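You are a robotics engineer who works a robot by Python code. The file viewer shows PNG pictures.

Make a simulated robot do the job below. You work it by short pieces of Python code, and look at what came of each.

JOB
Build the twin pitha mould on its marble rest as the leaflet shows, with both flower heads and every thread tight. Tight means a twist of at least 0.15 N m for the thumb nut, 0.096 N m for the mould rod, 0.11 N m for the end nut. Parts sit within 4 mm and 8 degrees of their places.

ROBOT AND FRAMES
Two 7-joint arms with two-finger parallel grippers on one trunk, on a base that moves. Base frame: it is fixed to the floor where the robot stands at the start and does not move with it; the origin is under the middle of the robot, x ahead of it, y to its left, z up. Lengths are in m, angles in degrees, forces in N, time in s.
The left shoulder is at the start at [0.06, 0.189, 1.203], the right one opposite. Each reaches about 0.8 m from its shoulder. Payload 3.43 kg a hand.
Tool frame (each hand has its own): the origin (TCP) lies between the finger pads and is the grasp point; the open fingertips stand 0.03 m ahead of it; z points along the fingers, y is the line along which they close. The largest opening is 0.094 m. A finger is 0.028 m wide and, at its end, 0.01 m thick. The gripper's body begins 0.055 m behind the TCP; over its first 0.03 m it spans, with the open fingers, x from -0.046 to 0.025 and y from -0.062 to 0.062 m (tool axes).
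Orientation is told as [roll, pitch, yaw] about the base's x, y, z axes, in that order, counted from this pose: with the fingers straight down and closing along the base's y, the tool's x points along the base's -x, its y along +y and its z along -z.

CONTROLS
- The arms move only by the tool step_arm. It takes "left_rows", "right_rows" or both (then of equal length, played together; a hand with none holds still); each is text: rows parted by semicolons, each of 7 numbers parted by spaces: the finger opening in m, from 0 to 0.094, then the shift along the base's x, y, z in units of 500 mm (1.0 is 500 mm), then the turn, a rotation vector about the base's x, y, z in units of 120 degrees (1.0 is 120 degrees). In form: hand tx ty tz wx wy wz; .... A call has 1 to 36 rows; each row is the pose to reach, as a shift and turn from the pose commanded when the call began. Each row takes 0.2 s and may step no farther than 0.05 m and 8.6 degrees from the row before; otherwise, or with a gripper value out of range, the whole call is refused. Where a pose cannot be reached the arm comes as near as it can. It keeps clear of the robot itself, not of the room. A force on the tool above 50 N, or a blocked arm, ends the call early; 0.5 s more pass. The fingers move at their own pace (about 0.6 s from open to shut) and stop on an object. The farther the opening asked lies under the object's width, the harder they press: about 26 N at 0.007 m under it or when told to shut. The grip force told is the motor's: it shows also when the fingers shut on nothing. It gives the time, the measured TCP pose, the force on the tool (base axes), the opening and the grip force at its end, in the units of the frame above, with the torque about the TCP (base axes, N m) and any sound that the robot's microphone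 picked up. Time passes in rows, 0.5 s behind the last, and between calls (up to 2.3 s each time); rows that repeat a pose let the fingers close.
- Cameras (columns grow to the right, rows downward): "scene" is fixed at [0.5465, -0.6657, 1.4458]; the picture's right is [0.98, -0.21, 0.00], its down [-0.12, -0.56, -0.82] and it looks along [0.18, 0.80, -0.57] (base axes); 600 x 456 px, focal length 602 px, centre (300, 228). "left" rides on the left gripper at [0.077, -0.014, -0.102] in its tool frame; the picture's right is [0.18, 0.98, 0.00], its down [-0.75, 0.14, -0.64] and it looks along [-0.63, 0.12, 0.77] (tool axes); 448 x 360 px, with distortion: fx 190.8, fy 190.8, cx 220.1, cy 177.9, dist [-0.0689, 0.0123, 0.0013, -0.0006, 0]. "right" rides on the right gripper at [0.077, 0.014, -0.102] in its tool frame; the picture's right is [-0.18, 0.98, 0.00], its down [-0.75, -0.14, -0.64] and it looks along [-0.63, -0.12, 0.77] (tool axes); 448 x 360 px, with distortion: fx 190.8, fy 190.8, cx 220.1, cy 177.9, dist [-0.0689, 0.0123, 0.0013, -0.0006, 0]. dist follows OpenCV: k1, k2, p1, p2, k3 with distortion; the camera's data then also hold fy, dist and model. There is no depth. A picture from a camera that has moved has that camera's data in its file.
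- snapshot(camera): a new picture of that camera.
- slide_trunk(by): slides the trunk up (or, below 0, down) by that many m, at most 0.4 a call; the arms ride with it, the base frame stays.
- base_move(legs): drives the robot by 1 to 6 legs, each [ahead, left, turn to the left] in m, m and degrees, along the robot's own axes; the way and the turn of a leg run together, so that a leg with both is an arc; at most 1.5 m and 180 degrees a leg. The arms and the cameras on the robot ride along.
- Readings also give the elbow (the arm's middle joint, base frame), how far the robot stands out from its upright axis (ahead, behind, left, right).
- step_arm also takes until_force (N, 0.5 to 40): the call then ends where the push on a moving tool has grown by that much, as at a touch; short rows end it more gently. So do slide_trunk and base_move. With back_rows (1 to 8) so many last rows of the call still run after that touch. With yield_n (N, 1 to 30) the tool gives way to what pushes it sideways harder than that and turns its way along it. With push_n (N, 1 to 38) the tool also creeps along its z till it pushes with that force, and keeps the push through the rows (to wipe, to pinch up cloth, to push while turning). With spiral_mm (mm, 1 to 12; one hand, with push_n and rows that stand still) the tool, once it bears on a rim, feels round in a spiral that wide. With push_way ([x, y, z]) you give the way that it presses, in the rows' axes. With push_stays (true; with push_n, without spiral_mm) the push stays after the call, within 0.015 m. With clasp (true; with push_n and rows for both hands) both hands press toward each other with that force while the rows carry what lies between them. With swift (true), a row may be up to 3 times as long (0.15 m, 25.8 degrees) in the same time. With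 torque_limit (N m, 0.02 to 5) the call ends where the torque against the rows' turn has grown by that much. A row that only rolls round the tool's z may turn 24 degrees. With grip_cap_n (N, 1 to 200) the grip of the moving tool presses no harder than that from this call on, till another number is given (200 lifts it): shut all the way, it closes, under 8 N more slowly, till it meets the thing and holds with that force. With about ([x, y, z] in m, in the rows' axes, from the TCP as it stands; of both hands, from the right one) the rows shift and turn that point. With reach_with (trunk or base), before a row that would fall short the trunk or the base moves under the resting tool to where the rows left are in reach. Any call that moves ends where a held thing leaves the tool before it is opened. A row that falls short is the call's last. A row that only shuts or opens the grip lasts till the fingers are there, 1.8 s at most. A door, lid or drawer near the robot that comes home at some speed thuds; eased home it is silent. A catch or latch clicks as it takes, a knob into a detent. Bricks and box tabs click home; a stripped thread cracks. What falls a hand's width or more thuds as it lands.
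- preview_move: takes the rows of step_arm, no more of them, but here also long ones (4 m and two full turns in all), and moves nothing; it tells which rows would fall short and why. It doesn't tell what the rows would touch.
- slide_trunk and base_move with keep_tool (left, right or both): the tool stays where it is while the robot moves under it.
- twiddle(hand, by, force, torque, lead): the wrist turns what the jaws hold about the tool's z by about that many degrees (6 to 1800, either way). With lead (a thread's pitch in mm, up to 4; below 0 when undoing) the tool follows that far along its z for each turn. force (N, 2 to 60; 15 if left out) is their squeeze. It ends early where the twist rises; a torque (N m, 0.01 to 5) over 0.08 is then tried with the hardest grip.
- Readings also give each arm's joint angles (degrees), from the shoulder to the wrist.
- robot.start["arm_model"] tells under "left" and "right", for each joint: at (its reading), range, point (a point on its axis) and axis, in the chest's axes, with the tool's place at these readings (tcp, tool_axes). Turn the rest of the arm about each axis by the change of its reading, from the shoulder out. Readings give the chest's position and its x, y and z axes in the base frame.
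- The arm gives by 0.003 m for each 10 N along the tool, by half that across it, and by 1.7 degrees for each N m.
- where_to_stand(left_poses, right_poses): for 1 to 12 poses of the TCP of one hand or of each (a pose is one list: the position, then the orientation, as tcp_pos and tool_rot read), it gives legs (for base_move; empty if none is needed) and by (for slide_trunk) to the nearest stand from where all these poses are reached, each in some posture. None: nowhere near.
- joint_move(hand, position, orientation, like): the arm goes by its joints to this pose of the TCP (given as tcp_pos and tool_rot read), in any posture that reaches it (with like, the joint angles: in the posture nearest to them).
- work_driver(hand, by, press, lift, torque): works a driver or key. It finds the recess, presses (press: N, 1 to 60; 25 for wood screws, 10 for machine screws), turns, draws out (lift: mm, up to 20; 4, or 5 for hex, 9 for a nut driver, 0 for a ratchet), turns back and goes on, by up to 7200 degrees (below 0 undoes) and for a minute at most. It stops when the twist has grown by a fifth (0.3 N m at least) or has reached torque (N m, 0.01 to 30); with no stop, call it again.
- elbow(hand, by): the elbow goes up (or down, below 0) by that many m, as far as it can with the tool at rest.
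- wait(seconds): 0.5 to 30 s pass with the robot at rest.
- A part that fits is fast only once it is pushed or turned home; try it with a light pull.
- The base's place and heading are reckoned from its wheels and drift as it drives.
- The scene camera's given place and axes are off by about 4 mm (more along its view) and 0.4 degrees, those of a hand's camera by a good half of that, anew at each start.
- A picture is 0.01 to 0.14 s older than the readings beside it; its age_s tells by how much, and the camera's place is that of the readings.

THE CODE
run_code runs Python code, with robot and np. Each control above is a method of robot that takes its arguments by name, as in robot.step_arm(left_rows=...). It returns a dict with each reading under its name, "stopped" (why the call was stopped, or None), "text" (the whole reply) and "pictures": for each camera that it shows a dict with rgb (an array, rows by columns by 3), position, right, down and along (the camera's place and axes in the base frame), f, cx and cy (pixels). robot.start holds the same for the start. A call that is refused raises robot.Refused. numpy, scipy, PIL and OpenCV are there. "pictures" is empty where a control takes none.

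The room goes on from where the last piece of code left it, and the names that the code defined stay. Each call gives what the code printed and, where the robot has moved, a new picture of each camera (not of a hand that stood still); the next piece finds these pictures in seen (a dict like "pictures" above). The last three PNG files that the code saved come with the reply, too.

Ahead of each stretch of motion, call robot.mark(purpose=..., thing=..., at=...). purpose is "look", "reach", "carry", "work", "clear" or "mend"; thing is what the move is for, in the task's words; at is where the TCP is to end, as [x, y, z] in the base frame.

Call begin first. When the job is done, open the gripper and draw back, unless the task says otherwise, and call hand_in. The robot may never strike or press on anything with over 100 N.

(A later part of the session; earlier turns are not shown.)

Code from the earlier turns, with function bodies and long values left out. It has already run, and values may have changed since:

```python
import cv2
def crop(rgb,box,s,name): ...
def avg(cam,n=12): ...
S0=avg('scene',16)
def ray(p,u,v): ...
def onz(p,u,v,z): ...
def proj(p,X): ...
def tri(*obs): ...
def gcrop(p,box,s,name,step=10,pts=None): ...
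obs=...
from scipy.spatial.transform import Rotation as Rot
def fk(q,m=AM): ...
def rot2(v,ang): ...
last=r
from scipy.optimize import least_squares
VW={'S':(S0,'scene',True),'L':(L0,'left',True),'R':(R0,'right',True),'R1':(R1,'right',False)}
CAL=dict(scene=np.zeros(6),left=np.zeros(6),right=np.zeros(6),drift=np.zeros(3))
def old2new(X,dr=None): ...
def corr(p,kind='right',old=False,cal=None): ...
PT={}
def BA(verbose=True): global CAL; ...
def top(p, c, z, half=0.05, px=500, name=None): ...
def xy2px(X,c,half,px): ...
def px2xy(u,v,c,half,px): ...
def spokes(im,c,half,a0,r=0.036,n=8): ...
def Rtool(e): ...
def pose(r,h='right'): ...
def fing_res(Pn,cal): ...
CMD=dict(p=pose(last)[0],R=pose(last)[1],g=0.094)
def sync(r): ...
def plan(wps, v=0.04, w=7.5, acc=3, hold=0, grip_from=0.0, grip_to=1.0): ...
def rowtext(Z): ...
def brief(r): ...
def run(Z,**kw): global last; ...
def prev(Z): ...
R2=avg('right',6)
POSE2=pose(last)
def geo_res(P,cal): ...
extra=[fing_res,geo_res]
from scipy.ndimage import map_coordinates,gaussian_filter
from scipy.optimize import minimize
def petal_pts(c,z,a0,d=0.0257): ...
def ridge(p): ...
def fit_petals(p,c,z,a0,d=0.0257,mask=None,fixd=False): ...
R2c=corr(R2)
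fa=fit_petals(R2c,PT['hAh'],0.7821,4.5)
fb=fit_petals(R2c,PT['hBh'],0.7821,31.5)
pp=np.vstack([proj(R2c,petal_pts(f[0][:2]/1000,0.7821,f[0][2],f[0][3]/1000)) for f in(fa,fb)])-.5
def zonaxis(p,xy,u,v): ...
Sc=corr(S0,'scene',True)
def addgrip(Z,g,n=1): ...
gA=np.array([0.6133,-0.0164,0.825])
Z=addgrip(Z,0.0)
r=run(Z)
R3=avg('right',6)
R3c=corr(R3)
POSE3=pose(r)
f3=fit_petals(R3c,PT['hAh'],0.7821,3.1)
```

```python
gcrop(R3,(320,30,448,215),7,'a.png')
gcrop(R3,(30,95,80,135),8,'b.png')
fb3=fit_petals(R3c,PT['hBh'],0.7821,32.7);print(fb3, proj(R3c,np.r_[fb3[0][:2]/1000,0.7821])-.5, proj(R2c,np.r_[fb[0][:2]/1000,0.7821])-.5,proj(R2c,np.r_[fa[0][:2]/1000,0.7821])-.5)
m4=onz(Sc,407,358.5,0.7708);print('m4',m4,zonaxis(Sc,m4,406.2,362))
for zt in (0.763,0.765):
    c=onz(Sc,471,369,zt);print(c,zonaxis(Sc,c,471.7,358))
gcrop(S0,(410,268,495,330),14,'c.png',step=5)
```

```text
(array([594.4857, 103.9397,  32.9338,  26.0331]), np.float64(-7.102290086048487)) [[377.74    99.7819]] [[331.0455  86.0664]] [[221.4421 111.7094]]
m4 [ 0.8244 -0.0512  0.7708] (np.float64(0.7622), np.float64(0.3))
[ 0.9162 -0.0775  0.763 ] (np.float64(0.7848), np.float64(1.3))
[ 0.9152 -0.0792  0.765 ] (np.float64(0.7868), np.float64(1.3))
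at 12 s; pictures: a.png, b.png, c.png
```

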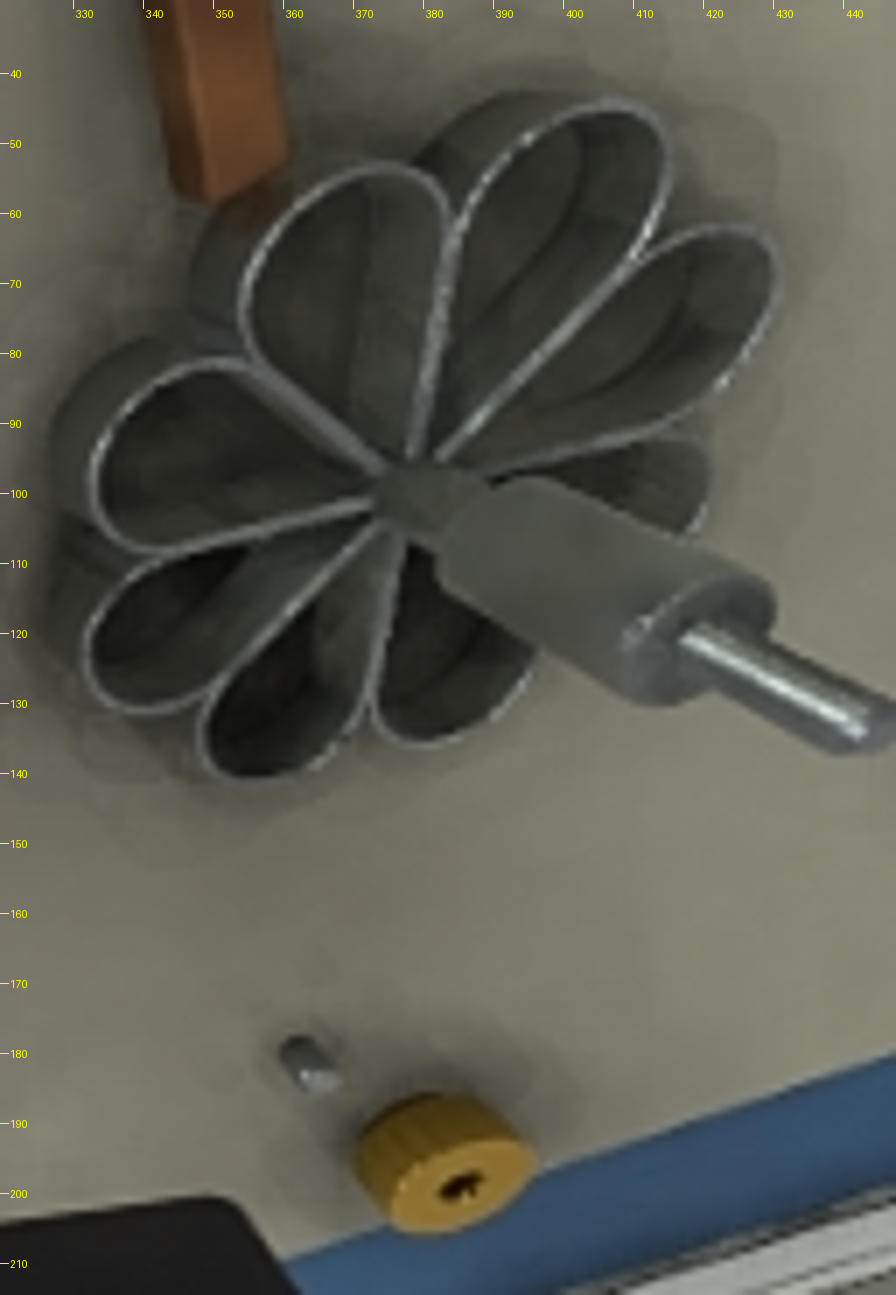

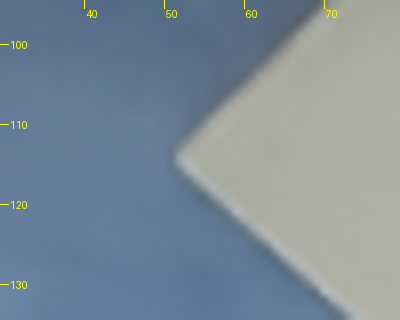

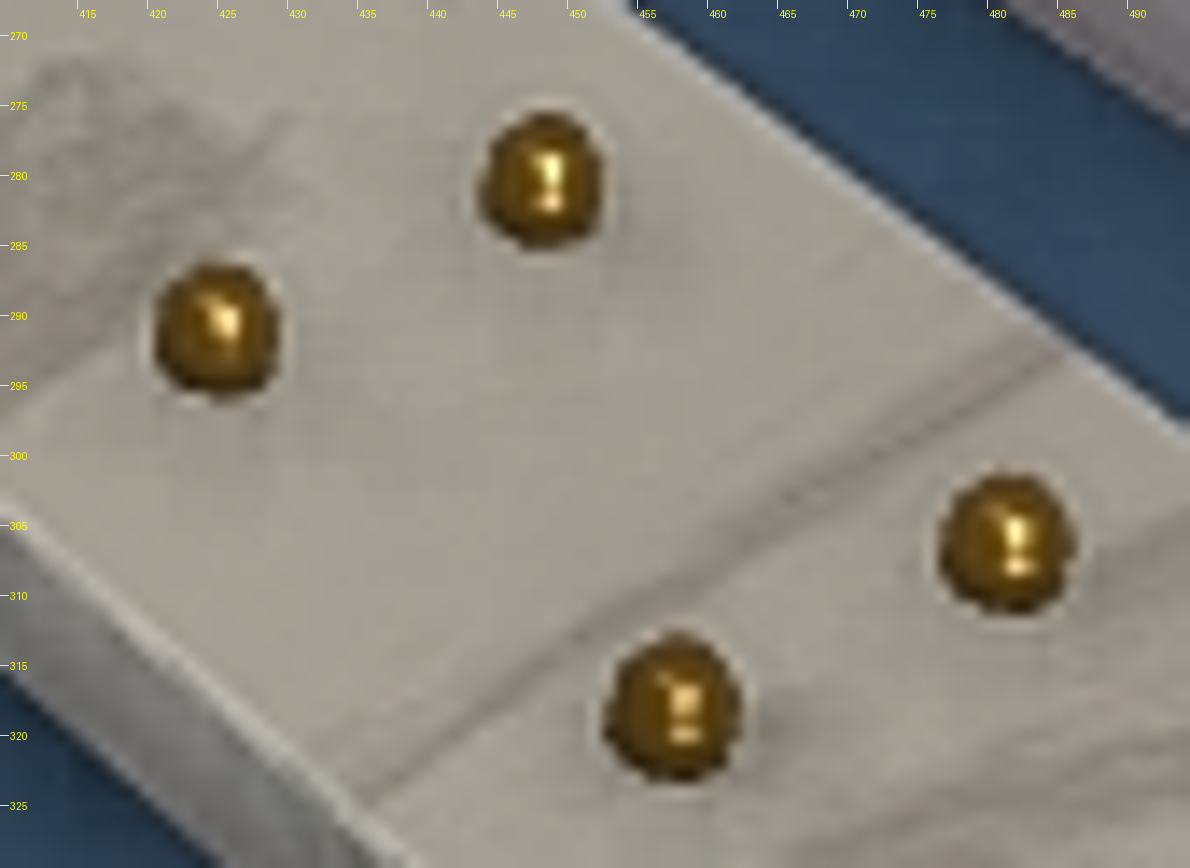

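```python
def pert(p,x):
    Rm=Rot.from_rotvec(x[3:]).as_matrix();q=dict(p)
    q.update(position=np.array(p['position'])+x[:3],right=Rm@p['right'],down=Rm@p['down'],along=Rm@p['along']);return q
NV={}
def cam(c): 
    q=corr(*VW[c]); return pert(q,NV[c]) if c in NV else q
SIG={}
def BA(verbose=True,show=None):
    global CAL
    names=[k for k in obs if len(obs[k])>=2 or k in PT]
    hv=[c for c in VW if VW[c][1]!='scene']
    for k in names:
        if k not in PT: PT[k]=tri(*[(cam(c),u+.5,v+.5) for c,(u,v) in obs[k].items() ])[0]
    o0=21+6*len(hv)
    byv={c:[k for k in names if c in obs[k]] for c in VW}
    def unpack(x):
        cal=dict(scene=x[0:6],left=x[6:12],right=x[12:18],drift=x[18:21])
        return cal,{c:x[21+6*i:27+6*i] for i,c in enumerate(hv)},{k:x[o0+3*i:o0+3+3*i] for i,k in enumerate(names)}
    def f(x,det=False):
        cal,nv,Pn=unpack(x); out=[];D={}
        for c in VW:
            if byv[c]:
                q=corr(*VW[c],cal=cal)
                if c in nv: q=pert(q,nv[c])
                e=proj(q,np.array([Pn[k] for k in byv[c]]))-np.array([obs[k][c] for k in byv[c]])-.5
                out+=list((e/np.array([SIG.get((k,c),0.4) for k in byv[c]])[:,None]).ravel())
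                if det: D.update({(k,c):ee for k,ee in zip(byv[c],e)})
            if c in nv: out+=list(nv[c][:3]/0.0003)+list(nv[c][3:]/np.radians(0.08))
        out+=list(cal['scene'][:3]/np.array([0.004,0.004,0.008]))+list(cal['scene'][3:]/np.radians(0.4))
        for h in('left','right'): out+=list(cal[h][:3]/np.array([0.002,0.002,0.005]))+list(cal[h][3:]/np.radians(0.3))
        for g in extra: out+=list(g(Pn,cal))
        return D if det else np.array(out)
    x0=np.concatenate([CAL['scene'],CAL['left'],CAL['right'],CAL['drift']]+[NV.get(c,np.zeros(6)) for c in hv]+[PT[k] for k in names])
    s=least_squares(f,x0,loss='soft_l1',f_scale=2,x_scale=0.001,max_nfev=25)
    cal,nv,Pn=unpack(s.x);CAL={k:v.copy() for k,v in cal.items()};PT.update({k:v.copy() for k,v in Pn.items()});NV.update({k:v.copy() for k,v in nv.items()})
    cov=np.linalg.pinv(s.jac.T@s.jac);sd=np.sqrt(np.diag(cov))
    if verbose:
        for i,k in enumerate(('scene','left','right')): print(k,(CAL[k][:3]*1000).round(1),np.degrees(CAL[k][3:]).round(2),'sd',(sd[6*i:6*i+3]*1000).round(1))
        print('drift',CAL['drift'][:2],np.degrees(CAL['drift'][2]))
        print({c:((NV[c][:3]*1000).round(1).tolist(),np.degrees(NV[c][3:]).round(2).tolist()) for c in hv[-3:]})
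        D=f(s.x,True)
        for i,k in enumerate(names):
            if show is None or k in show: print(k,PT[k],'sd',(sd[o0+3*i:o0+3+3*i]*1000).round(1),{c:round(float(np.linalg.norm(D[(k,c)])),1) for c in obs[k]})
VW['R3']=(R3,'right',False)
obs['hBh']['R2']=(331.05,86.07);obs['hAh']['R2']=(221.45,111.7)
for k,uv in dict(hBh=(377.74,99.78),hB=(443.5,132.9),n2=(385.4,199.1),red=(271.8,196.1),m3=(51.4,114.3)).items(): obs[k]['R3']=uv
BA()
def blob(p,u,v,rad=9):
    x0,y0=int(u)-rad,int(v)-rad
    a=p['rgb'][y0:y0+2*rad+1,x0:x0+2*rad+1].astype(float)
    from scipy.ndimage import binary_fill_holes,zoom
    b=cv2.resize(a[...,2]/(a[...,0]+5),None,fx=8,fy=8,interpolation=cv2.INTER_CUBIC); g=cv2.resize(a[...,2],None,fx=8,fy=8,interpolation=cv2.INTER_CUBIC)
    m=binary_fill_holes((g<(np.median(g[0])+np.percentile(g,5))/2))
    yy,xx=np.nonzero(m);return x0+(xx.mean()+.5)/8-.5,y0+(yy.mean()+.5)/8-.5
pegS={k:blob(S0,*uv) for k,uv in dict(p1=(425,291),p2=(448.3,280.6),p3=(457.5,318),p4=(481.5,306.5)).items()}
Sc=cam('S')
for z in (0.790,0.794):
    Q={k:onz(Sc,u+.5,v+.5,z) for k,(u,v) in pegS.items()}
    print(z,Q,np.linalg.norm(Q['p1']-Q['p2']),np.linalg.norm(Q['p1']-Q['p3']),(Q['p3']+Q['p4'])/2,(Q['p1']+Q['p2'])/2,np.degrees(np.arctan2(*(Q['p1']+Q['p2']-Q['p3']-Q['p4'])[1::-1]))-90)
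```

```text
scene [-1.4  0.3 -2.7] [-0.17  0.2  -0.15] sd [2.8 2.3 3.2]
left [-0.4  2.  -7.9] [-0.02  0.06 -0.02] sd [1.5 1.6 1.6]
right [-1.7 -0.5  3.9] [ 0.02  0.31 -0.37] sd [0.5 0.6 1. ]
drift [ 0.0024 -0.0027] 4.4606804107816425
{'R1': ([0.2, 0.0, 0.0], [0.01, -0.07, -0.05]), 'R2': ([-0.4, 0.2, -0.0], [0.07, 0.08, 0.04]), 'R3': ([0.1, -0.3, -0.2], [-0.05, 0.01, 0.01])}
hA [ 0.6128 -0.016   0.8377] sd [0.6 0.5 1.2] {'S': 0.4, 'L': 0.3, 'R2': 0.4}
hB [0.5939 0.1019 0.8375] sd [0.7 0.7 1.2] {'S': 0.3, 'L': 0.3, 'R1': 0.5, 'R2': 0.3, 'R3': 0.3}
wheel [0.5911 0.2861 0.8371] sd [1.3 1.4 1.5] {'S': 0.4, 'L': 0.3, 'R': 0.4, 'R1': 0.5}
n1 [0.6319 0.216  0.7857] sd [1.1 1.1 1.4] {'S': 0.2, 'L': 0.2, 'R1': 0.4, 'R2': 0.4}
n2 [0.7046 0.1523 0.7856] sd [1.2 1.  1.4] {'S': 0.3, 'L': 0.2, 'R2': 0.3, 'R3': 0.2}
red [0.6858 0.0263 0.7842] sd [0.9 0.7 1.4] {'S': 0.1, 'L': 0.3, 'R2': 0.4, 'R3': 0.3}
rodtip [ 0.7494 -0.0195  0.9589] sd [1.  1.  1.2] {'S': 0.0, 'L': 0.0}
rodcol [ 0.7494 -0.0195  0.8556] sd [1.  1.  1.4] {'S': 0.1, 'L': 0.1}
yh1 [0.461  0.1875 0.7768] sd [0.9 1.1 1.5] {'S': 0.2, 'L': 0.2, 'R': 0.3, 'R1': 0.4}
yh2 [0.4655 0.2631 0.7767] sd [1.1 1.3 1.6] {'S': 0.2, 'L': 0.2, 'R': 0.2, 'R1': 0.4}
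ytip [0.4624 0.2233 0.7987] sd [1.  1.2 1.6] {'S': 0.9, 'L': 0.2, 'R': 0.4, 'R1': 0.9}
m1 [0.3919 0.2563 0.7706] sd [1.1 1.3 1.4] {'S': 0.2, 'L': 0.2, 'R': 0.3}
m2 [0.6372 0.3677 0.7706] sd [1.6 1.7 1.5] {'S': 0.1, 'L': 0.0, 'R': 0.4, 'R1': 0.5}
m3 [ 0.5783 -0.1601  0.7707] sd [0.6 0.8 1.4] {'S': 0.4, 'R': 0.7, 'R2': 0.2, 'R3': 0.2}
hAh [ 0.6129 -0.016   0.7823] sd [0.6 0.5 1.4] {'S': 0.6, 'L': 0.5, 'R2': 0.1}
hBh [0.5942 0.1021 0.7825] sd [0.7 0.7 1.4] {'S': 0.7, 'L': 0.4, 'R1': 0.8, 'R2': 0.1, 'R3': 0.5}
0.79 {'p1': array([0.889, 0.072, 0.79 ]), 'p2': array([0.9366, 0.0932, 0.79  ]), 'p3': array([0.9199, 0.0024, 0.79  ]), 'p4': array([0.9676, 0.0237, 0.79  ])} 0.05216045195774835 0.07618666040075413 [0.9438 0.013  0.79  ] [0.9128 0.0826 0.79  ] 23.991069316608304
0.794 {'p1': array([0.8871, 0.0676, 0.794 ]), 'p2': array([0.9344, 0.0887, 0.794 ]), 'p3': array([ 0.9178, -0.0016,  0.794 ]), 'p4': array([0.9652, 0.0196, 0.794 ])} 0.05184290401982127 0.07572284315991813 [0.9415 0.009  0.794 ] [0.9107 0.0781 0.794 ] 23.99106931660836
at 12 s; pictures: none, as the robot has not moved
```

```python
R3c=cam('R3'); f3=fit_petals(R3c,PT['hAh'],0.7823,3.1)
offA=POSE3[1].T@(np.r_[f3[0][:2]/1000,0.7823]-POSE3[0]); print(f3,offA)
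def clear(Z,c):
    P=np.vstack([CMD['p'],Z[:,:3]]);s=np.linspace(0,len(P)-1,300);Q=np.stack([np.interp(s,range(len(P)),P[:,i]) for i in range(3)],1)
    d=np.linalg.norm(Q[:,:2]-c[:2],axis=1);i=d.argmin();return round(d[i],3),Q[i]
Z=plan([((0.6133,-0.0164,0.855),None,0),((0.68,-0.08,0.92),9,0),((0.80,-0.095,0.925),16,0),((0.915,-0.015,0.90),23,0),((0.943,0.012,0.872),24.4,0)],v=0.04,hold=1)
print(clear(Z,PT['rodtip']));prev(Z)
robot.mark(purpose='carry',thing='flower head',at=[0.943,0.012,0.838])
r=run(Z)
R4=avg('right',6);S4=avg('scene',6);POSE4=pose(r)
Sc=cam('S');Q={k:onz(Sc,u+.5,v+.5,0.791) for k,(u,v) in pegS.items()}
gcrop(R4,(90,20,420,215),4.5,'a.png',pts=proj(corr(R4),np.array(list(Q.values())))-.5)
gcrop(S4,(400,230,530,345),8,'b.png')
```

```text
(array([613.145 , -17.8313,   2.8774,  25.9082]), np.float64(-4.849630208683673)) [ 0.0008 -0.0007  0.0415]
(np.float64(0.072), array([ 0.7414, -0.0908,  0.9237]))
15 rows: every row is in reach
t 14.8 stopped None pos [0.9436, 0.0118, 0.8704] rot [0.0, 0.0, 24.3] F [0.0, 0.3, -0.5] T [-0.02, -0.02, 0.0] w 0.0114 gf 25.9 q [97.2, 70.5, 4.3, 65.8, 0.0, 39.4, -4.2] chest z 1.2027
    {"right joints allow a turn about the tool's z of": [170.0, -160.0]}
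at 15 s; pictures: scene, right, a.png, b.png
```

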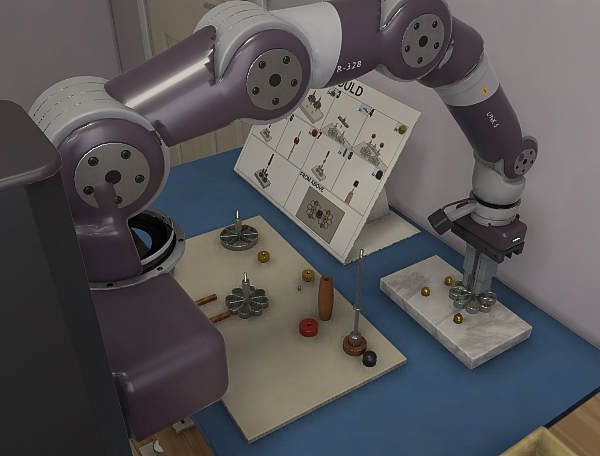

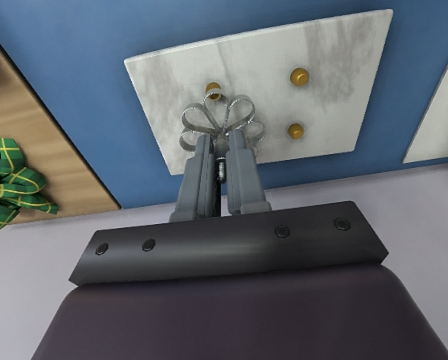

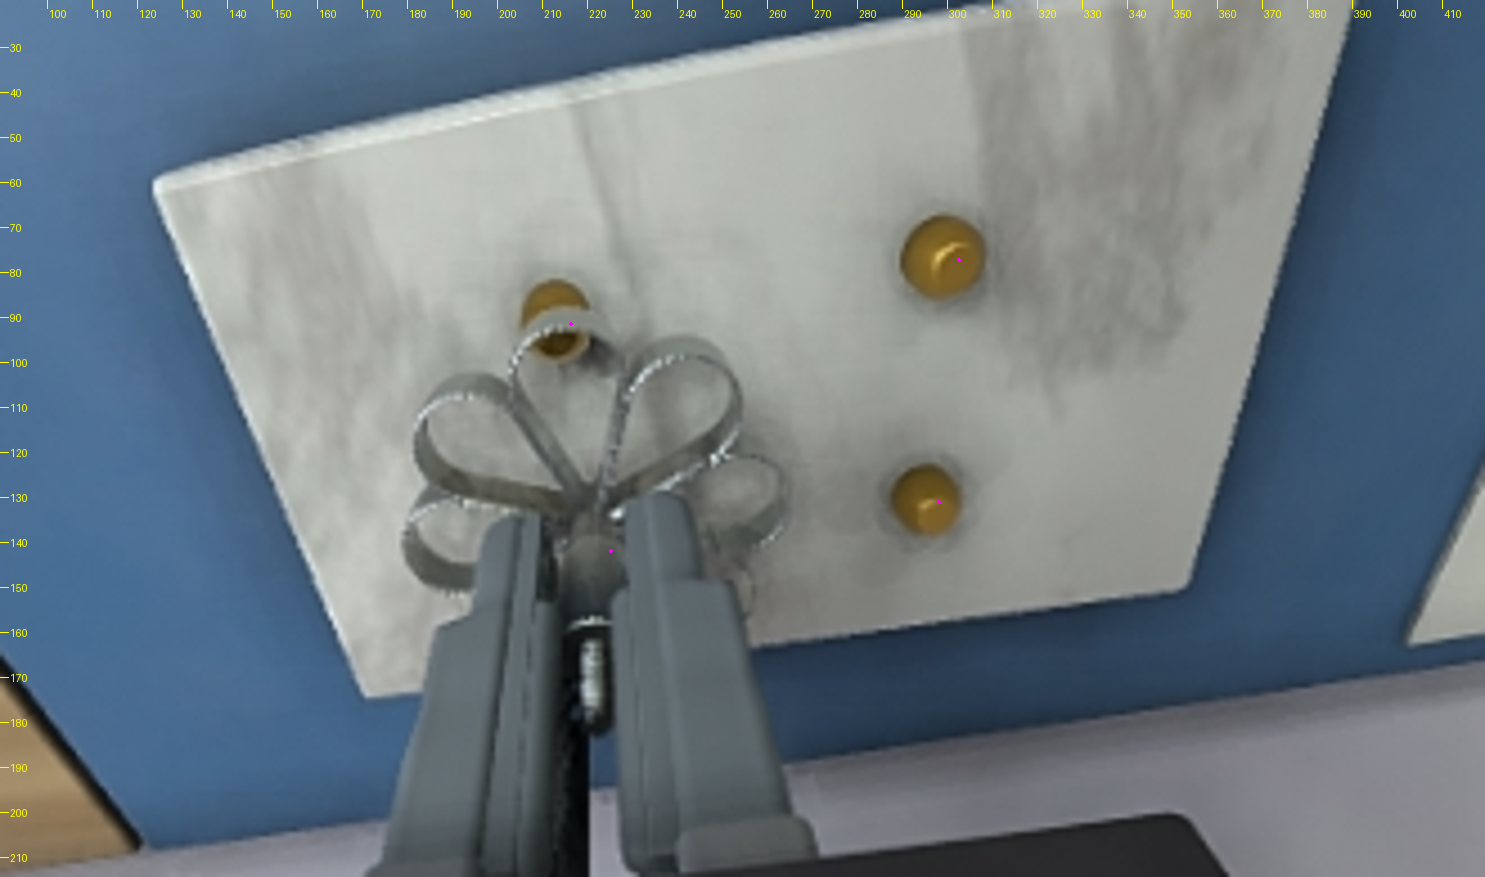

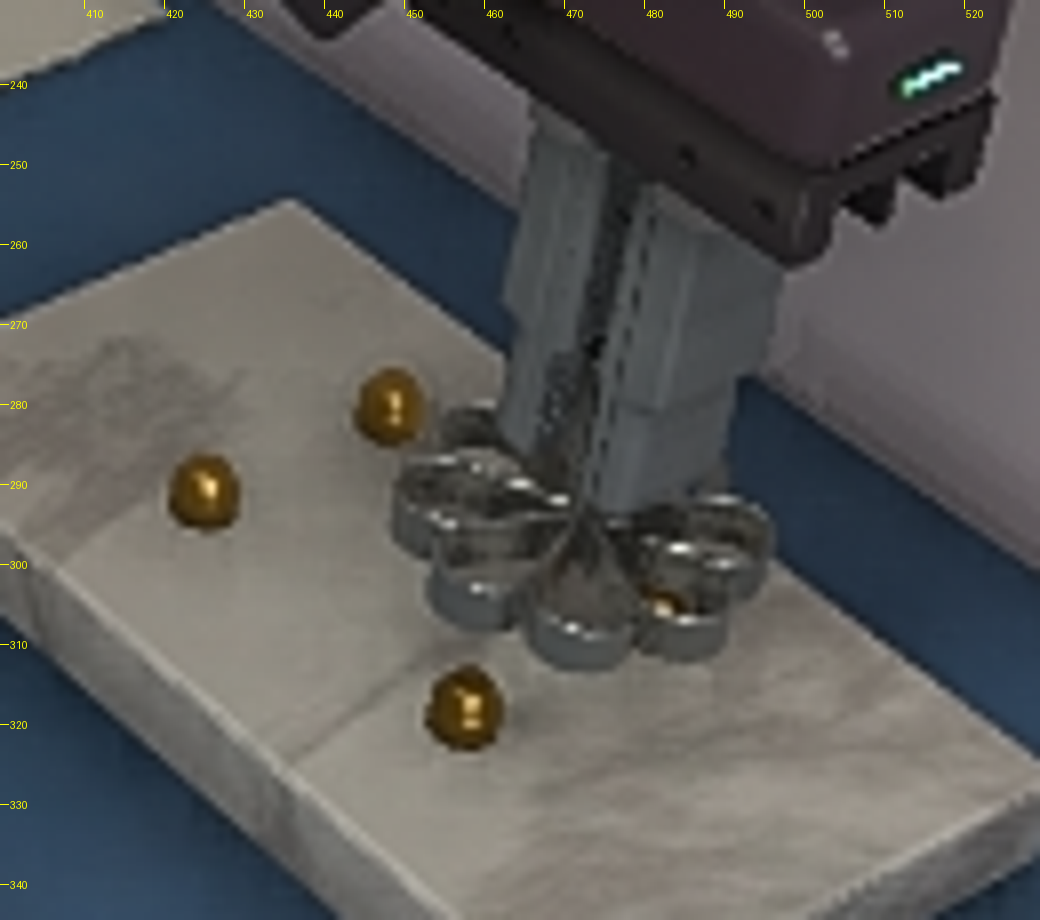

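```python
VW['R4']=(R4,'right',False)
p1r=blob(R4,299,76.5,13);p2r=blob(R4,295.3,130.4,12);print(p1r,p2r)
obs['p1']=dict(S=pegS['p1'],R4=p1r);obs['p2']=dict(S=pegS['p2'],R4=p2r);obs['p3']=dict(S=pegS['p3'],R4=(212.9,90.3))
obs['c2']=dict(S=(435.8,253.9),R4=(353.7,150.3));obs['c3']=dict(S=(532,326.5),R4=(170.3,174.3));obs['c4']=dict(S=(471.6,358.3),R4=(123.5,61.3))
for k in('c2','c3','c4'):
    for c in('S','R4'):SIG[(k,c)]=0.8
hubA4=POSE4[0]+POSE4[1]@offA
fs=fit_petals(corr(S4,'scene',True),hubA4,hubA4[2],24,d=0.026,fixd=True);print(fs,hubA4)
f4=fit_petals(corr(R4),hubA4,hubA4[2],24,d=0.026,fixd=True);print(f4)
def geo2(P,cal): return [(P['p1']-P['p2'])[2]/0.0005,(P['p1']-P['p3'])[2]/0.0005,(P['c2']-P['c3'])[2]/0.0005,(P['c2']-P['c4'])[2]/0.0005]
extra=[fing_res,geo_res,geo2]
BA(show=['hB','p1','p2','p3','c2','c3','c4','m1','rodtip'])
p4=PT['p3']+PT['p2']-PT['p1']; print('p4',p4,onz(cam('S'),pegS['p4'][0]+.5,pegS['p4'][1]+.5,PT['p3'][2]))
seatA=(PT['p3']+p4)/2;seatB=(PT['p1']+PT['p2'])/2
print(seatA,seatB,np.linalg.norm(seatA-seatB),np.linalg.norm(PT['p1']-PT['p2']),np.degrees(np.arctan2(*(seatB-seatA)[1::-1]))-90,np.degrees(np.arctan2(*(PT['p2']-PT['p1'])[1::-1])))
f4=fit_petals(cam('R4'),hubA4,hubA4[2],24,d=0.026,fixd=True);print(f4)
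fs=fit_petals(corr(S4,'scene',True),hubA4,hubA4[2],24,d=0.026,fixd=True);print(fs)
gcrop(S4,(440,270,505,325),14,'b.png',pts=proj(cam('S'),petal_pts(hubA4,hubA4[2],24,0.026))-.5)
```

```text
(np.float64(299.30666192350657), np.float64(76.91303061333049)) (np.float64(295.1414533908002), np.float64(130.743120184606))
(array([941.7203,  14.8738,  23.7519,  25.8564]), np.float64(-2.9365638528159264)) [0.9432 0.0109 0.8289]
(array([944.0408,  11.0742,  23.7312,  25.5738]), np.float64(-1.843199676040897))
scene [-0.6 -0.1 -4.7] [-0.21  0.25 -0.06] sd [2.7 2.3 1.8]
left [-0.4  2.5 -7.3] [-0.05  0.03  0.01] sd [1.4 1.5 1.5]
right [-1.5 -0.6  4.1] [-0.01  0.23 -0.3 ] sd [0.5 0.6 1. ]
drift [ 0.0012 -0.0022] 4.392083597417109
{'R2': ([-0.4, 0.2, -0.0], [0.06, 0.08, 0.02]), 'R3': ([0.1, -0.3, -0.3], [-0.06, 0.02, -0.01]), 'R4': ([-0.0, 0.1, 0.0], [0.02, 0.0, 0.01])}
hB [0.5944 0.102  0.837 ] sd [0.6 0.6 1.1] {'S': 0.3, 'L': 0.3, 'R1': 0.6, 'R2': 0.3, 'R3': 0.3}
rodtip [ 0.7501 -0.0201  0.9586] sd [0.7 0.9 1.2] {'S': 0.0, 'L': 0.0}
m1 [0.3924 0.2571 0.77  ] sd [1.  1.1 1.2] {'S': 0.2, 'L': 0.2, 'R': 0.3}
p1 [0.889  0.0677 0.7923] sd [0.8 1.  1.9] {'S': 0.2, 'R4': 0.1}
p2 [0.9362 0.0881 0.7924] sd [1.1 1.2 1.9] {'S': 0.2, 'R4': 0.1}
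p3 [ 0.9189 -0.0017  0.7923] sd [0.8 0.6 1.8] {'S': 0.3, 'R4': 0.2}
c2 [0.9421 0.169  0.7875] sd [1.4 1.8 1.8] {'S': 0.2, 'R4': 0.1}
c3 [ 1.0294 -0.0308  0.7875] sd [1.5 1.1 1.8] {'S': 0.4, 'R4': 0.4}
c4 [ 0.9136 -0.0805  0.7875] sd [0.9 0.9 1.7] {'S': 0.8, 'R4': 0.4}
p4 [0.9661 0.0187 0.7923] [0.9669 0.0193 0.7923]
[0.9425 0.0085 0.7923] [0.9126 0.0779 0.7923] 0.07558679212608137 0.05144569914247486 23.31173868984267 23.43080836011697
(array([944.0577,  11.2056,  23.6365,  25.8206]), np.float64(-1.8335896977990525))
(array([942.4262,  12.9622,  23.585 ,  26.4264]), np.float64(-2.9242421263820493))
at 15 s; pictures: b.png
```

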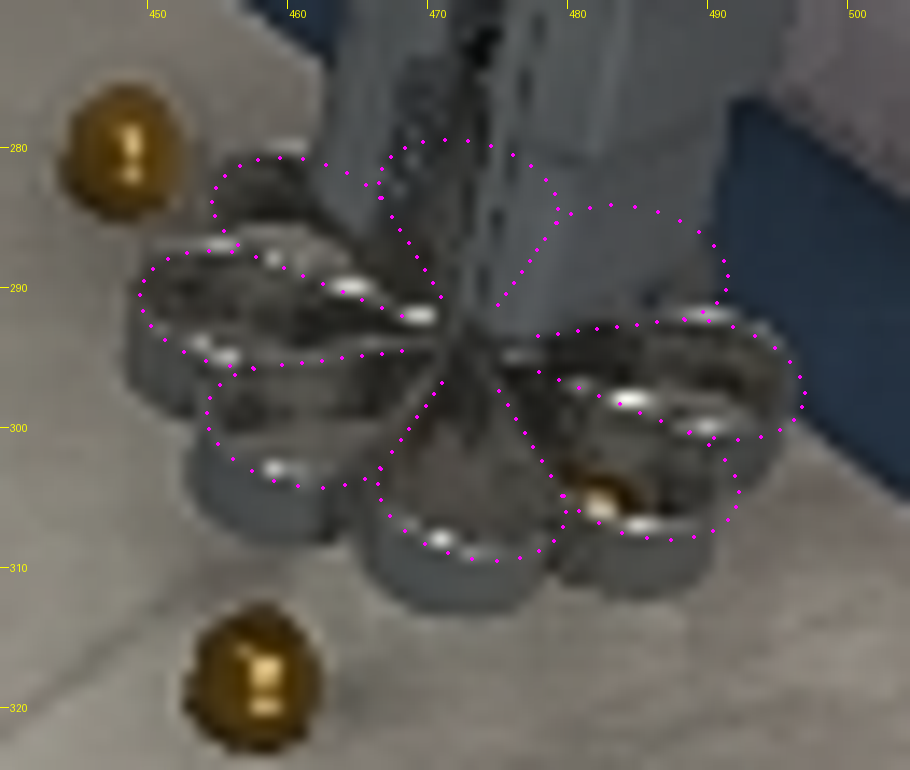

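```python
Z=plan([((0.9422,0.0092,0.860),24.1,0),((0.9422,0.0092,0.835),24.1,0)],v=0.005,acc=1)
r=run(Z,until_force=4)
R5=avg('right',6);S5=avg('scene',6);POSE5=pose(r)
gcrop(R5,(140,60,380,215),6,'a.png')
gcrop(S5,(410,260,520,345),10,'b.png')
```

```text
t 16.8 stopped None pos [0.9422, 0.0096, 0.8339] rot [0.0, 0.1, 24.3] F [0.2, 0.1, 0.5] T [-0.02, 0.01, -0.02] w 0.0115 gf 25.9 q [97.5, 75.9, 4.6, 61.8, 0.1, 37.8, -4.6] chest z 1.2027
    {"right joints allow a turn about the tool's z of": [170.0, -160.0]}
at 17 s; pictures: scene, right, a.png, b.png
```

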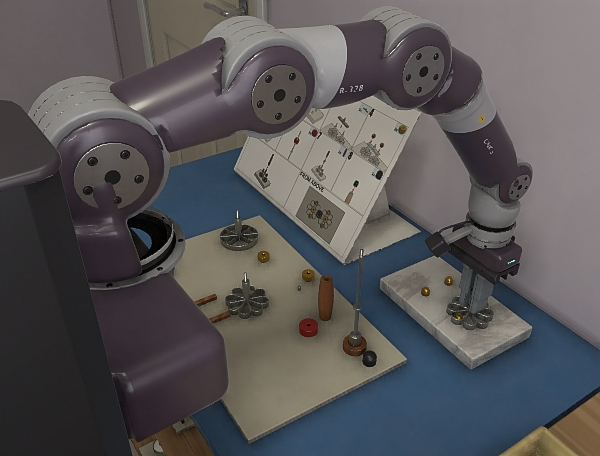

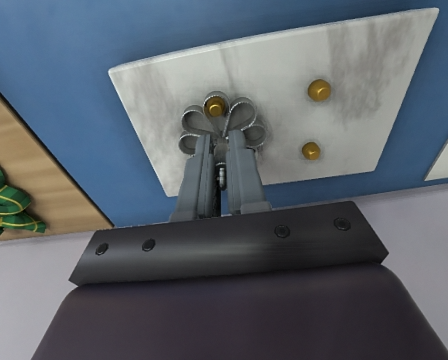

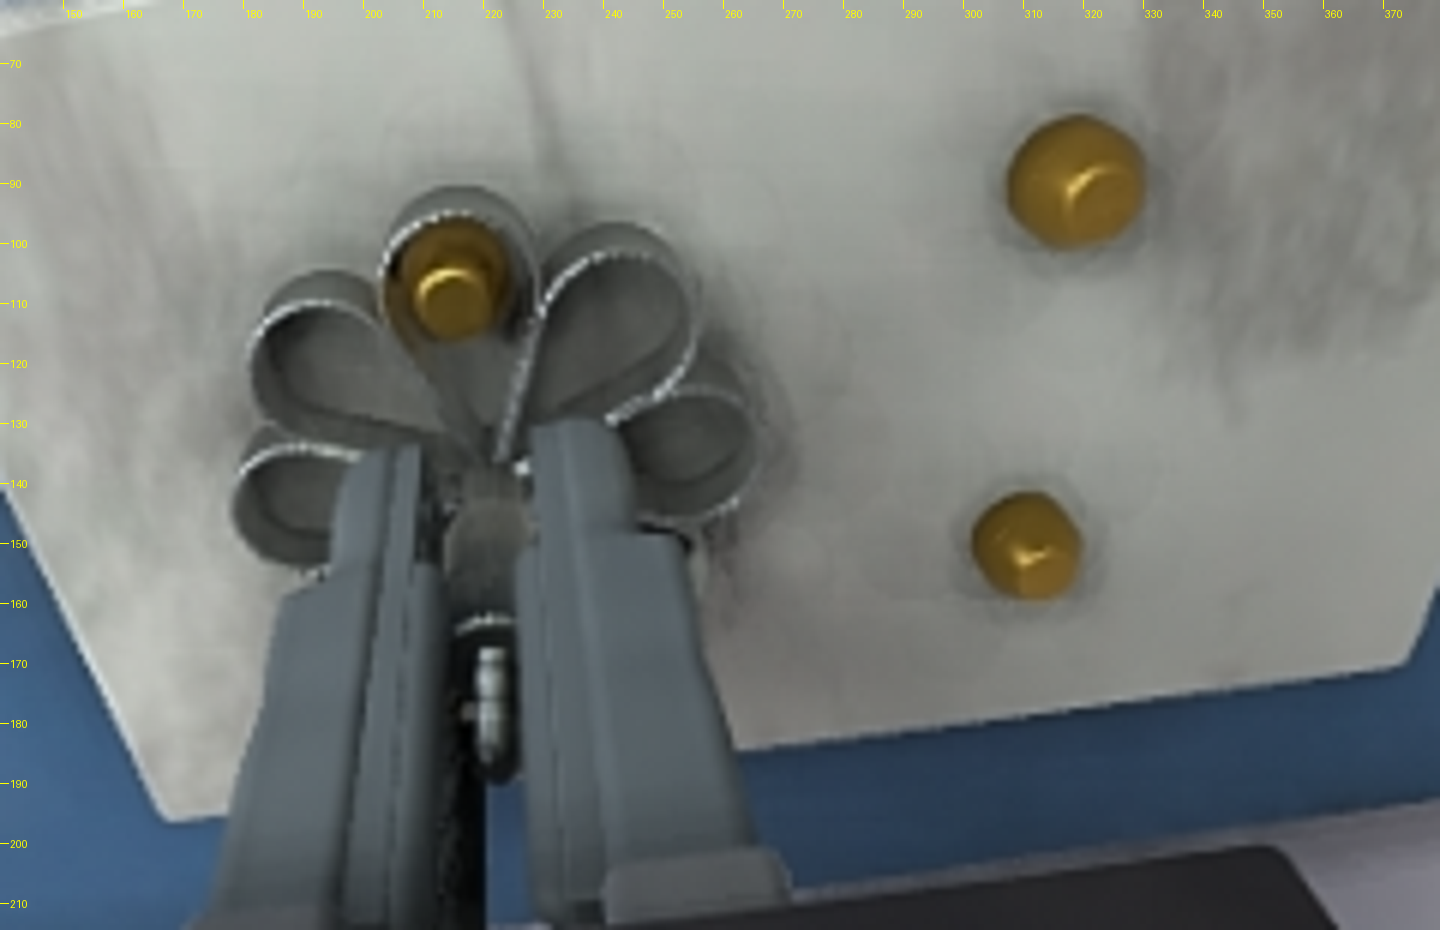

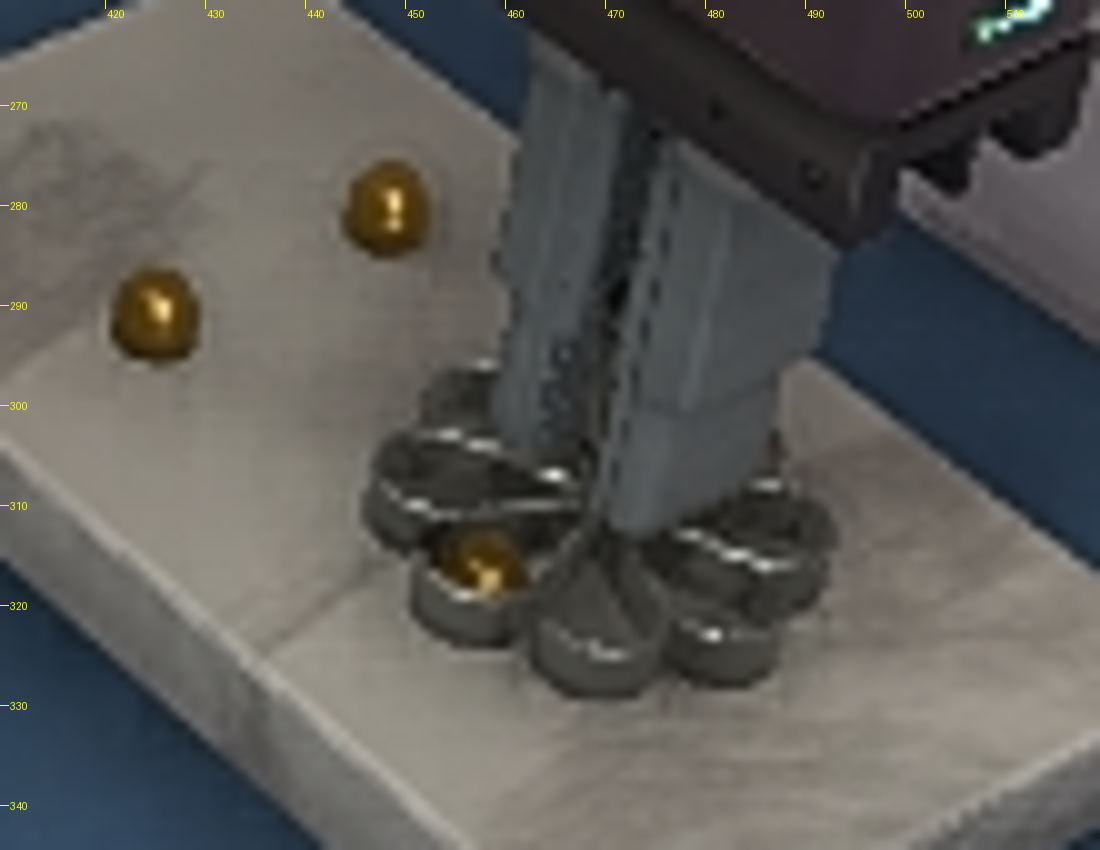

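```python
print(r['text'])
def fit_petals_z(p,c,z,a0,d=0.026):
    Rr=ridge(p)
    def cost(x):
        uv=proj(p,petal_pts((x[0]/1000,x[1]/1000),x[3]/1000,x[2],d))-.5
        return -map_coordinates(Rr,[uv[:,1],uv[:,0]],order=3).mean()
    best=None
    for dz in(-3,0,3):
        x0=np.array([c[0]*1000,c[1]*1000,a0,z*1000+dz])
        s=minimize(cost,x0,method='Nelder-Mead',options=dict(initial_simplex=np.vstack([x0,x0+np.eye(4)*0.7]),xatol=0.01))
        if best is None or s.fun<best.fun:best=s
    return best.x,best.fun
VW['R5']=(R5,'right',False)
obs['p1']['R5']=blob(R5,318.8,90,15);obs['p2']['R5']=blob(R5,310.5,150.3,13)
obs['c2']['R5']=(374,170.2);obs['c3']['R5']=(166.5,196.5);SIG[('c2','R5')]=SIG[('c3','R5')]=0.8
BA(show=['p1','p2','p3','c2','c3','c4'])
print(fit_petals_z(cam('R3'),PT['hAh'],0.782,3),POSE3[0])
print(fit_petals_z(cam('R4'),hubA4,hubA4[2],24),POSE4[0])
f5=fit_petals_z(cam('R5'),seatA,0.798,24);print(f5,POSE5[0])
print(fit_petals(corr(S5,'scene',True),seatA,0.799,24,d=0.026,fixd=True))
gcrop(R5,(160,80,290,200),9,'a.png',pts=proj(cam('R5'),petal_pts(f5[0][:2]/1000,f5[0][3]/1000,f5[0][2],0.026))-.5)
gcrop(R4,(160,80,290,200),9,'b.png')
```

```text
t: 16.8
left_tcp_pos: [-0.112, 0.0849, 0.9859]
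left_tool_rot: [0.0, 0.0, 117.2]
left_force: [0.4, 0.0, -0.7]
left_ft_torque: [0.03, -0.02, -0.03]
left_gripper_width: 0.0941
left_grasp_force: 0.1
left_joint angles: [2.4, 53.1, -0.4, 84.4, 0.1, 42.9, -2.5]
left_elbow: [-0.0116, -0.0982, 1.3652]
right_tcp_pos: [0.9422, 0.0096, 0.8339]
right_tool_rot: [0.0, 0.1, 24.3]
right_force: [0.2, 0.1, 0.5]
right_ft_torque: [-0.02, 0.01, -0.02]
right_gripper_width: 0.0115
right_grasp_force: 25.9
right_joint angles: [97.5, 75.9, 4.6, 61.8, 0.1, 37.8, -4.6]
right_elbow: [0.7584, -0.0589, 1.2336]
right joints allow a turn about the tool's z of: [170.0, -160.0]
trunk travel left (down, up): [-0.775, 0.215]
robot x, y, heading: [0.3251, -0.2998, 117.4]
stands out: [0.59, 0.265, 0.27, 0.742]
chest position: [0.3227, -0.3025, 1.2027]
chest axes: [[-0.4566, 0.8896, -0.0008], [-0.8896, -0.4566, 0.0016], [0.001, 0.0015, 1.0]]
scene [-0.5 -0.  -4. ] [-0.23  0.23 -0.01] sd [2.7 2.3 1.8]
left [-0.6  2.4 -7.2] [-0.03  0.01  0.02] sd [1.4 1.5 1.5]
right [-1.5 -0.5  4.2] [ 0.03  0.22 -0.28] sd [0.5 0.6 1. ]
drift [ 0.0014 -0.0021] 4.393186150774954
{'R3': ([0.1, -0.4, -0.3], [-0.07, 0.02, -0.01]), 'R4': ([-0.2, -0.0, -0.0], [-0.01, 0.05, 0.03]), 'R5': ([0.2, 0.1, 0.1], [0.03, -0.04, -0.02])}
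p1 [0.8886 0.0675 0.7919] sd [0.7 0.9 1.8] {'S': 0.2, 'R4': 0.3, 'R5': 0.2}
p2 [0.9358 0.0881 0.7919] sd [1.  1.1 1.9] {'S': 0.1, 'R4': 0.2, 'R5': 0.1}
p3 [ 0.9186 -0.0018  0.7919] sd [0.8 0.6 1.8] {'S': 0.3, 'R4': 0.1}
c2 [0.9417 0.1684 0.7871] sd [1.2 1.7 1.6] {'S': 0.3, 'R4': 0.3, 'R5': 0.4}
c3 [ 1.0291 -0.0309  0.7871] sd [1.4 0.8 1.6] {'S': 0.4, 'R4': 0.3, 'R5': 0.1}
c4 [ 0.9133 -0.0807  0.7871] sd [0.9 0.8 1.6] {'S': 0.9, 'R4': 0.5}
(array([613.5015, -18.0778,   2.7287, 781.5336]), np.float64(-4.833689373391115)) [ 0.6141 -0.0169  0.8238]
(array([944.1299,  11.1258,  23.5942, 827.9283]), np.float64(-1.8612550945374453)) [0.9436 0.0118 0.8704]
(array([942.7076,   9.0841,  23.1366, 796.6985]), np.float64(-3.7037693061746197)) [0.9422 0.0096 0.8339]
(array([941.2025,   8.7926,  24.2201,  26.9083]), np.float64(-2.7451675425083626))
at 17 s; pictures: a.png, b.png
```

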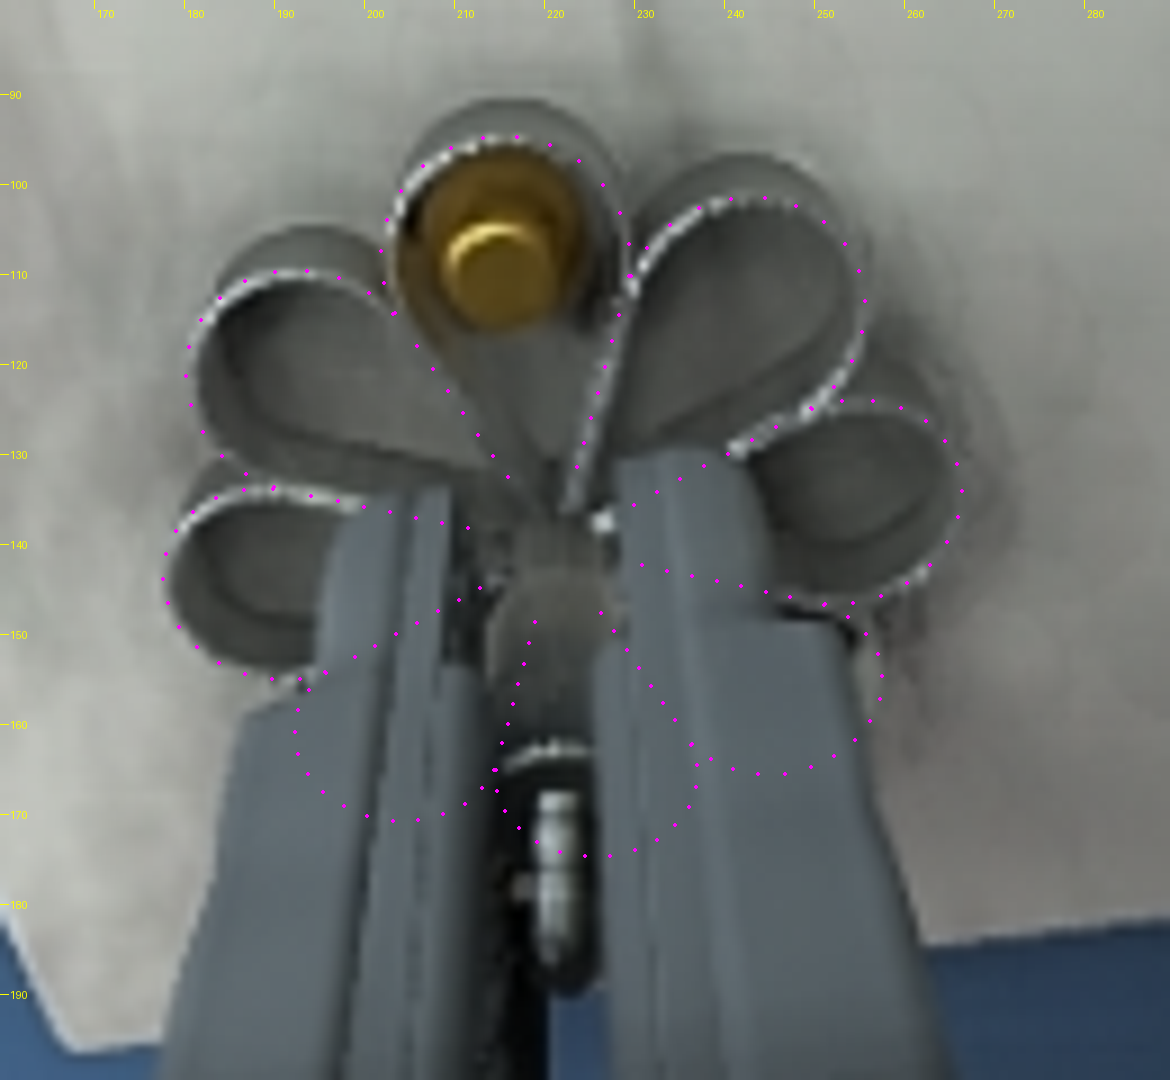

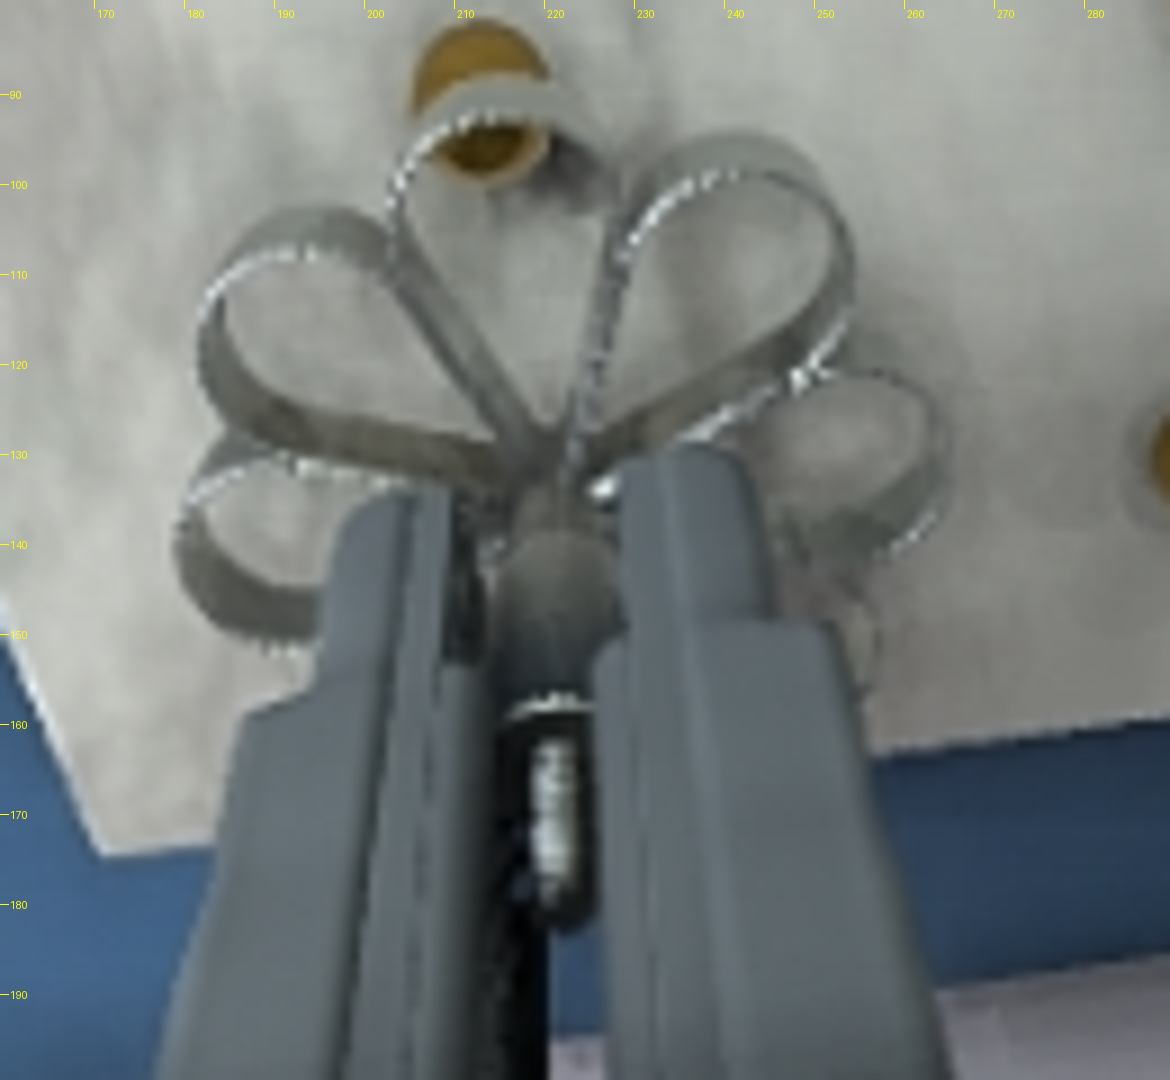

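```python
def prow(g,n=1): return np.array([np.r_[CMD['p'],0,0,0,g]]*n)
hB=(PT['hB']+PT['hBh'])/2
yawB=23.4+9.4   # the hand's yaw at the pick, so that it ends at 23.4 with the petals on the pegs
robot.mark(purpose='clear',thing='flower head',at=[0.9422,0.0092,0.905])
Z0=prow(0.03)
CMD['g']=0.03
Z1=plan([((0.9422,0.0092,0.895),None,0.034),((0.885,0.05,0.935),26,0.04),((0.75,0.095,0.935),29,0.04),((0.64,0.102,0.915),32,0.04),((hB[0],hB[1],0.885),yawB,0.04)],v=0.042,hold=1)
print(clear(Z1,PT['rodtip']));prev(np.vstack([Z0,Z1]))
print(Z1[:,:3])
Sc=cam('S');hb=onz(Sc,324.9,317,0.7705);print('handle',hb,zonaxis(Sc,hb,326,278))
l1=onz(Sc,345,264.5,0.763);print('leaflet',l1)
for z in (1.0,1.03,1.06):print(onz(Sc,421,112.8,z))
```

```text
(np.float64(0.113), array([0.771 , 0.0909, 0.935 ]))
15 rows: every row is in reach
[[0.9422 0.0092 0.8488]
 [0.9422 0.0092 0.8764]
 [0.9324 0.0172 0.9132]
 [0.9028 0.0393 0.9314]
 [0.8667 0.0588 0.935 ]
 [0.8285 0.0748 0.935 ]
 [0.7891 0.0875 0.935 ]
 [0.7484 0.0952 0.935 ]
 [0.7074 0.0989 0.9314]
 [0.6669 0.1014 0.9228]
 [0.6277 0.102  0.9097]
 [0.6051 0.102  0.8939]
 [0.5946 0.1019 0.885 ]
 [0.5946 0.1019 0.885 ]]
handle [0.7174 0.0536 0.7705] (np.float64(0.8515), np.float64(0.2))
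leaflet [0.7796 0.193  0.763 ]
[0.9322 0.3116 1.    ]
[0.9082 0.2471 1.03  ]
[0.8843 0.1825 1.06  ]
at 17 s; pictures: scene
```

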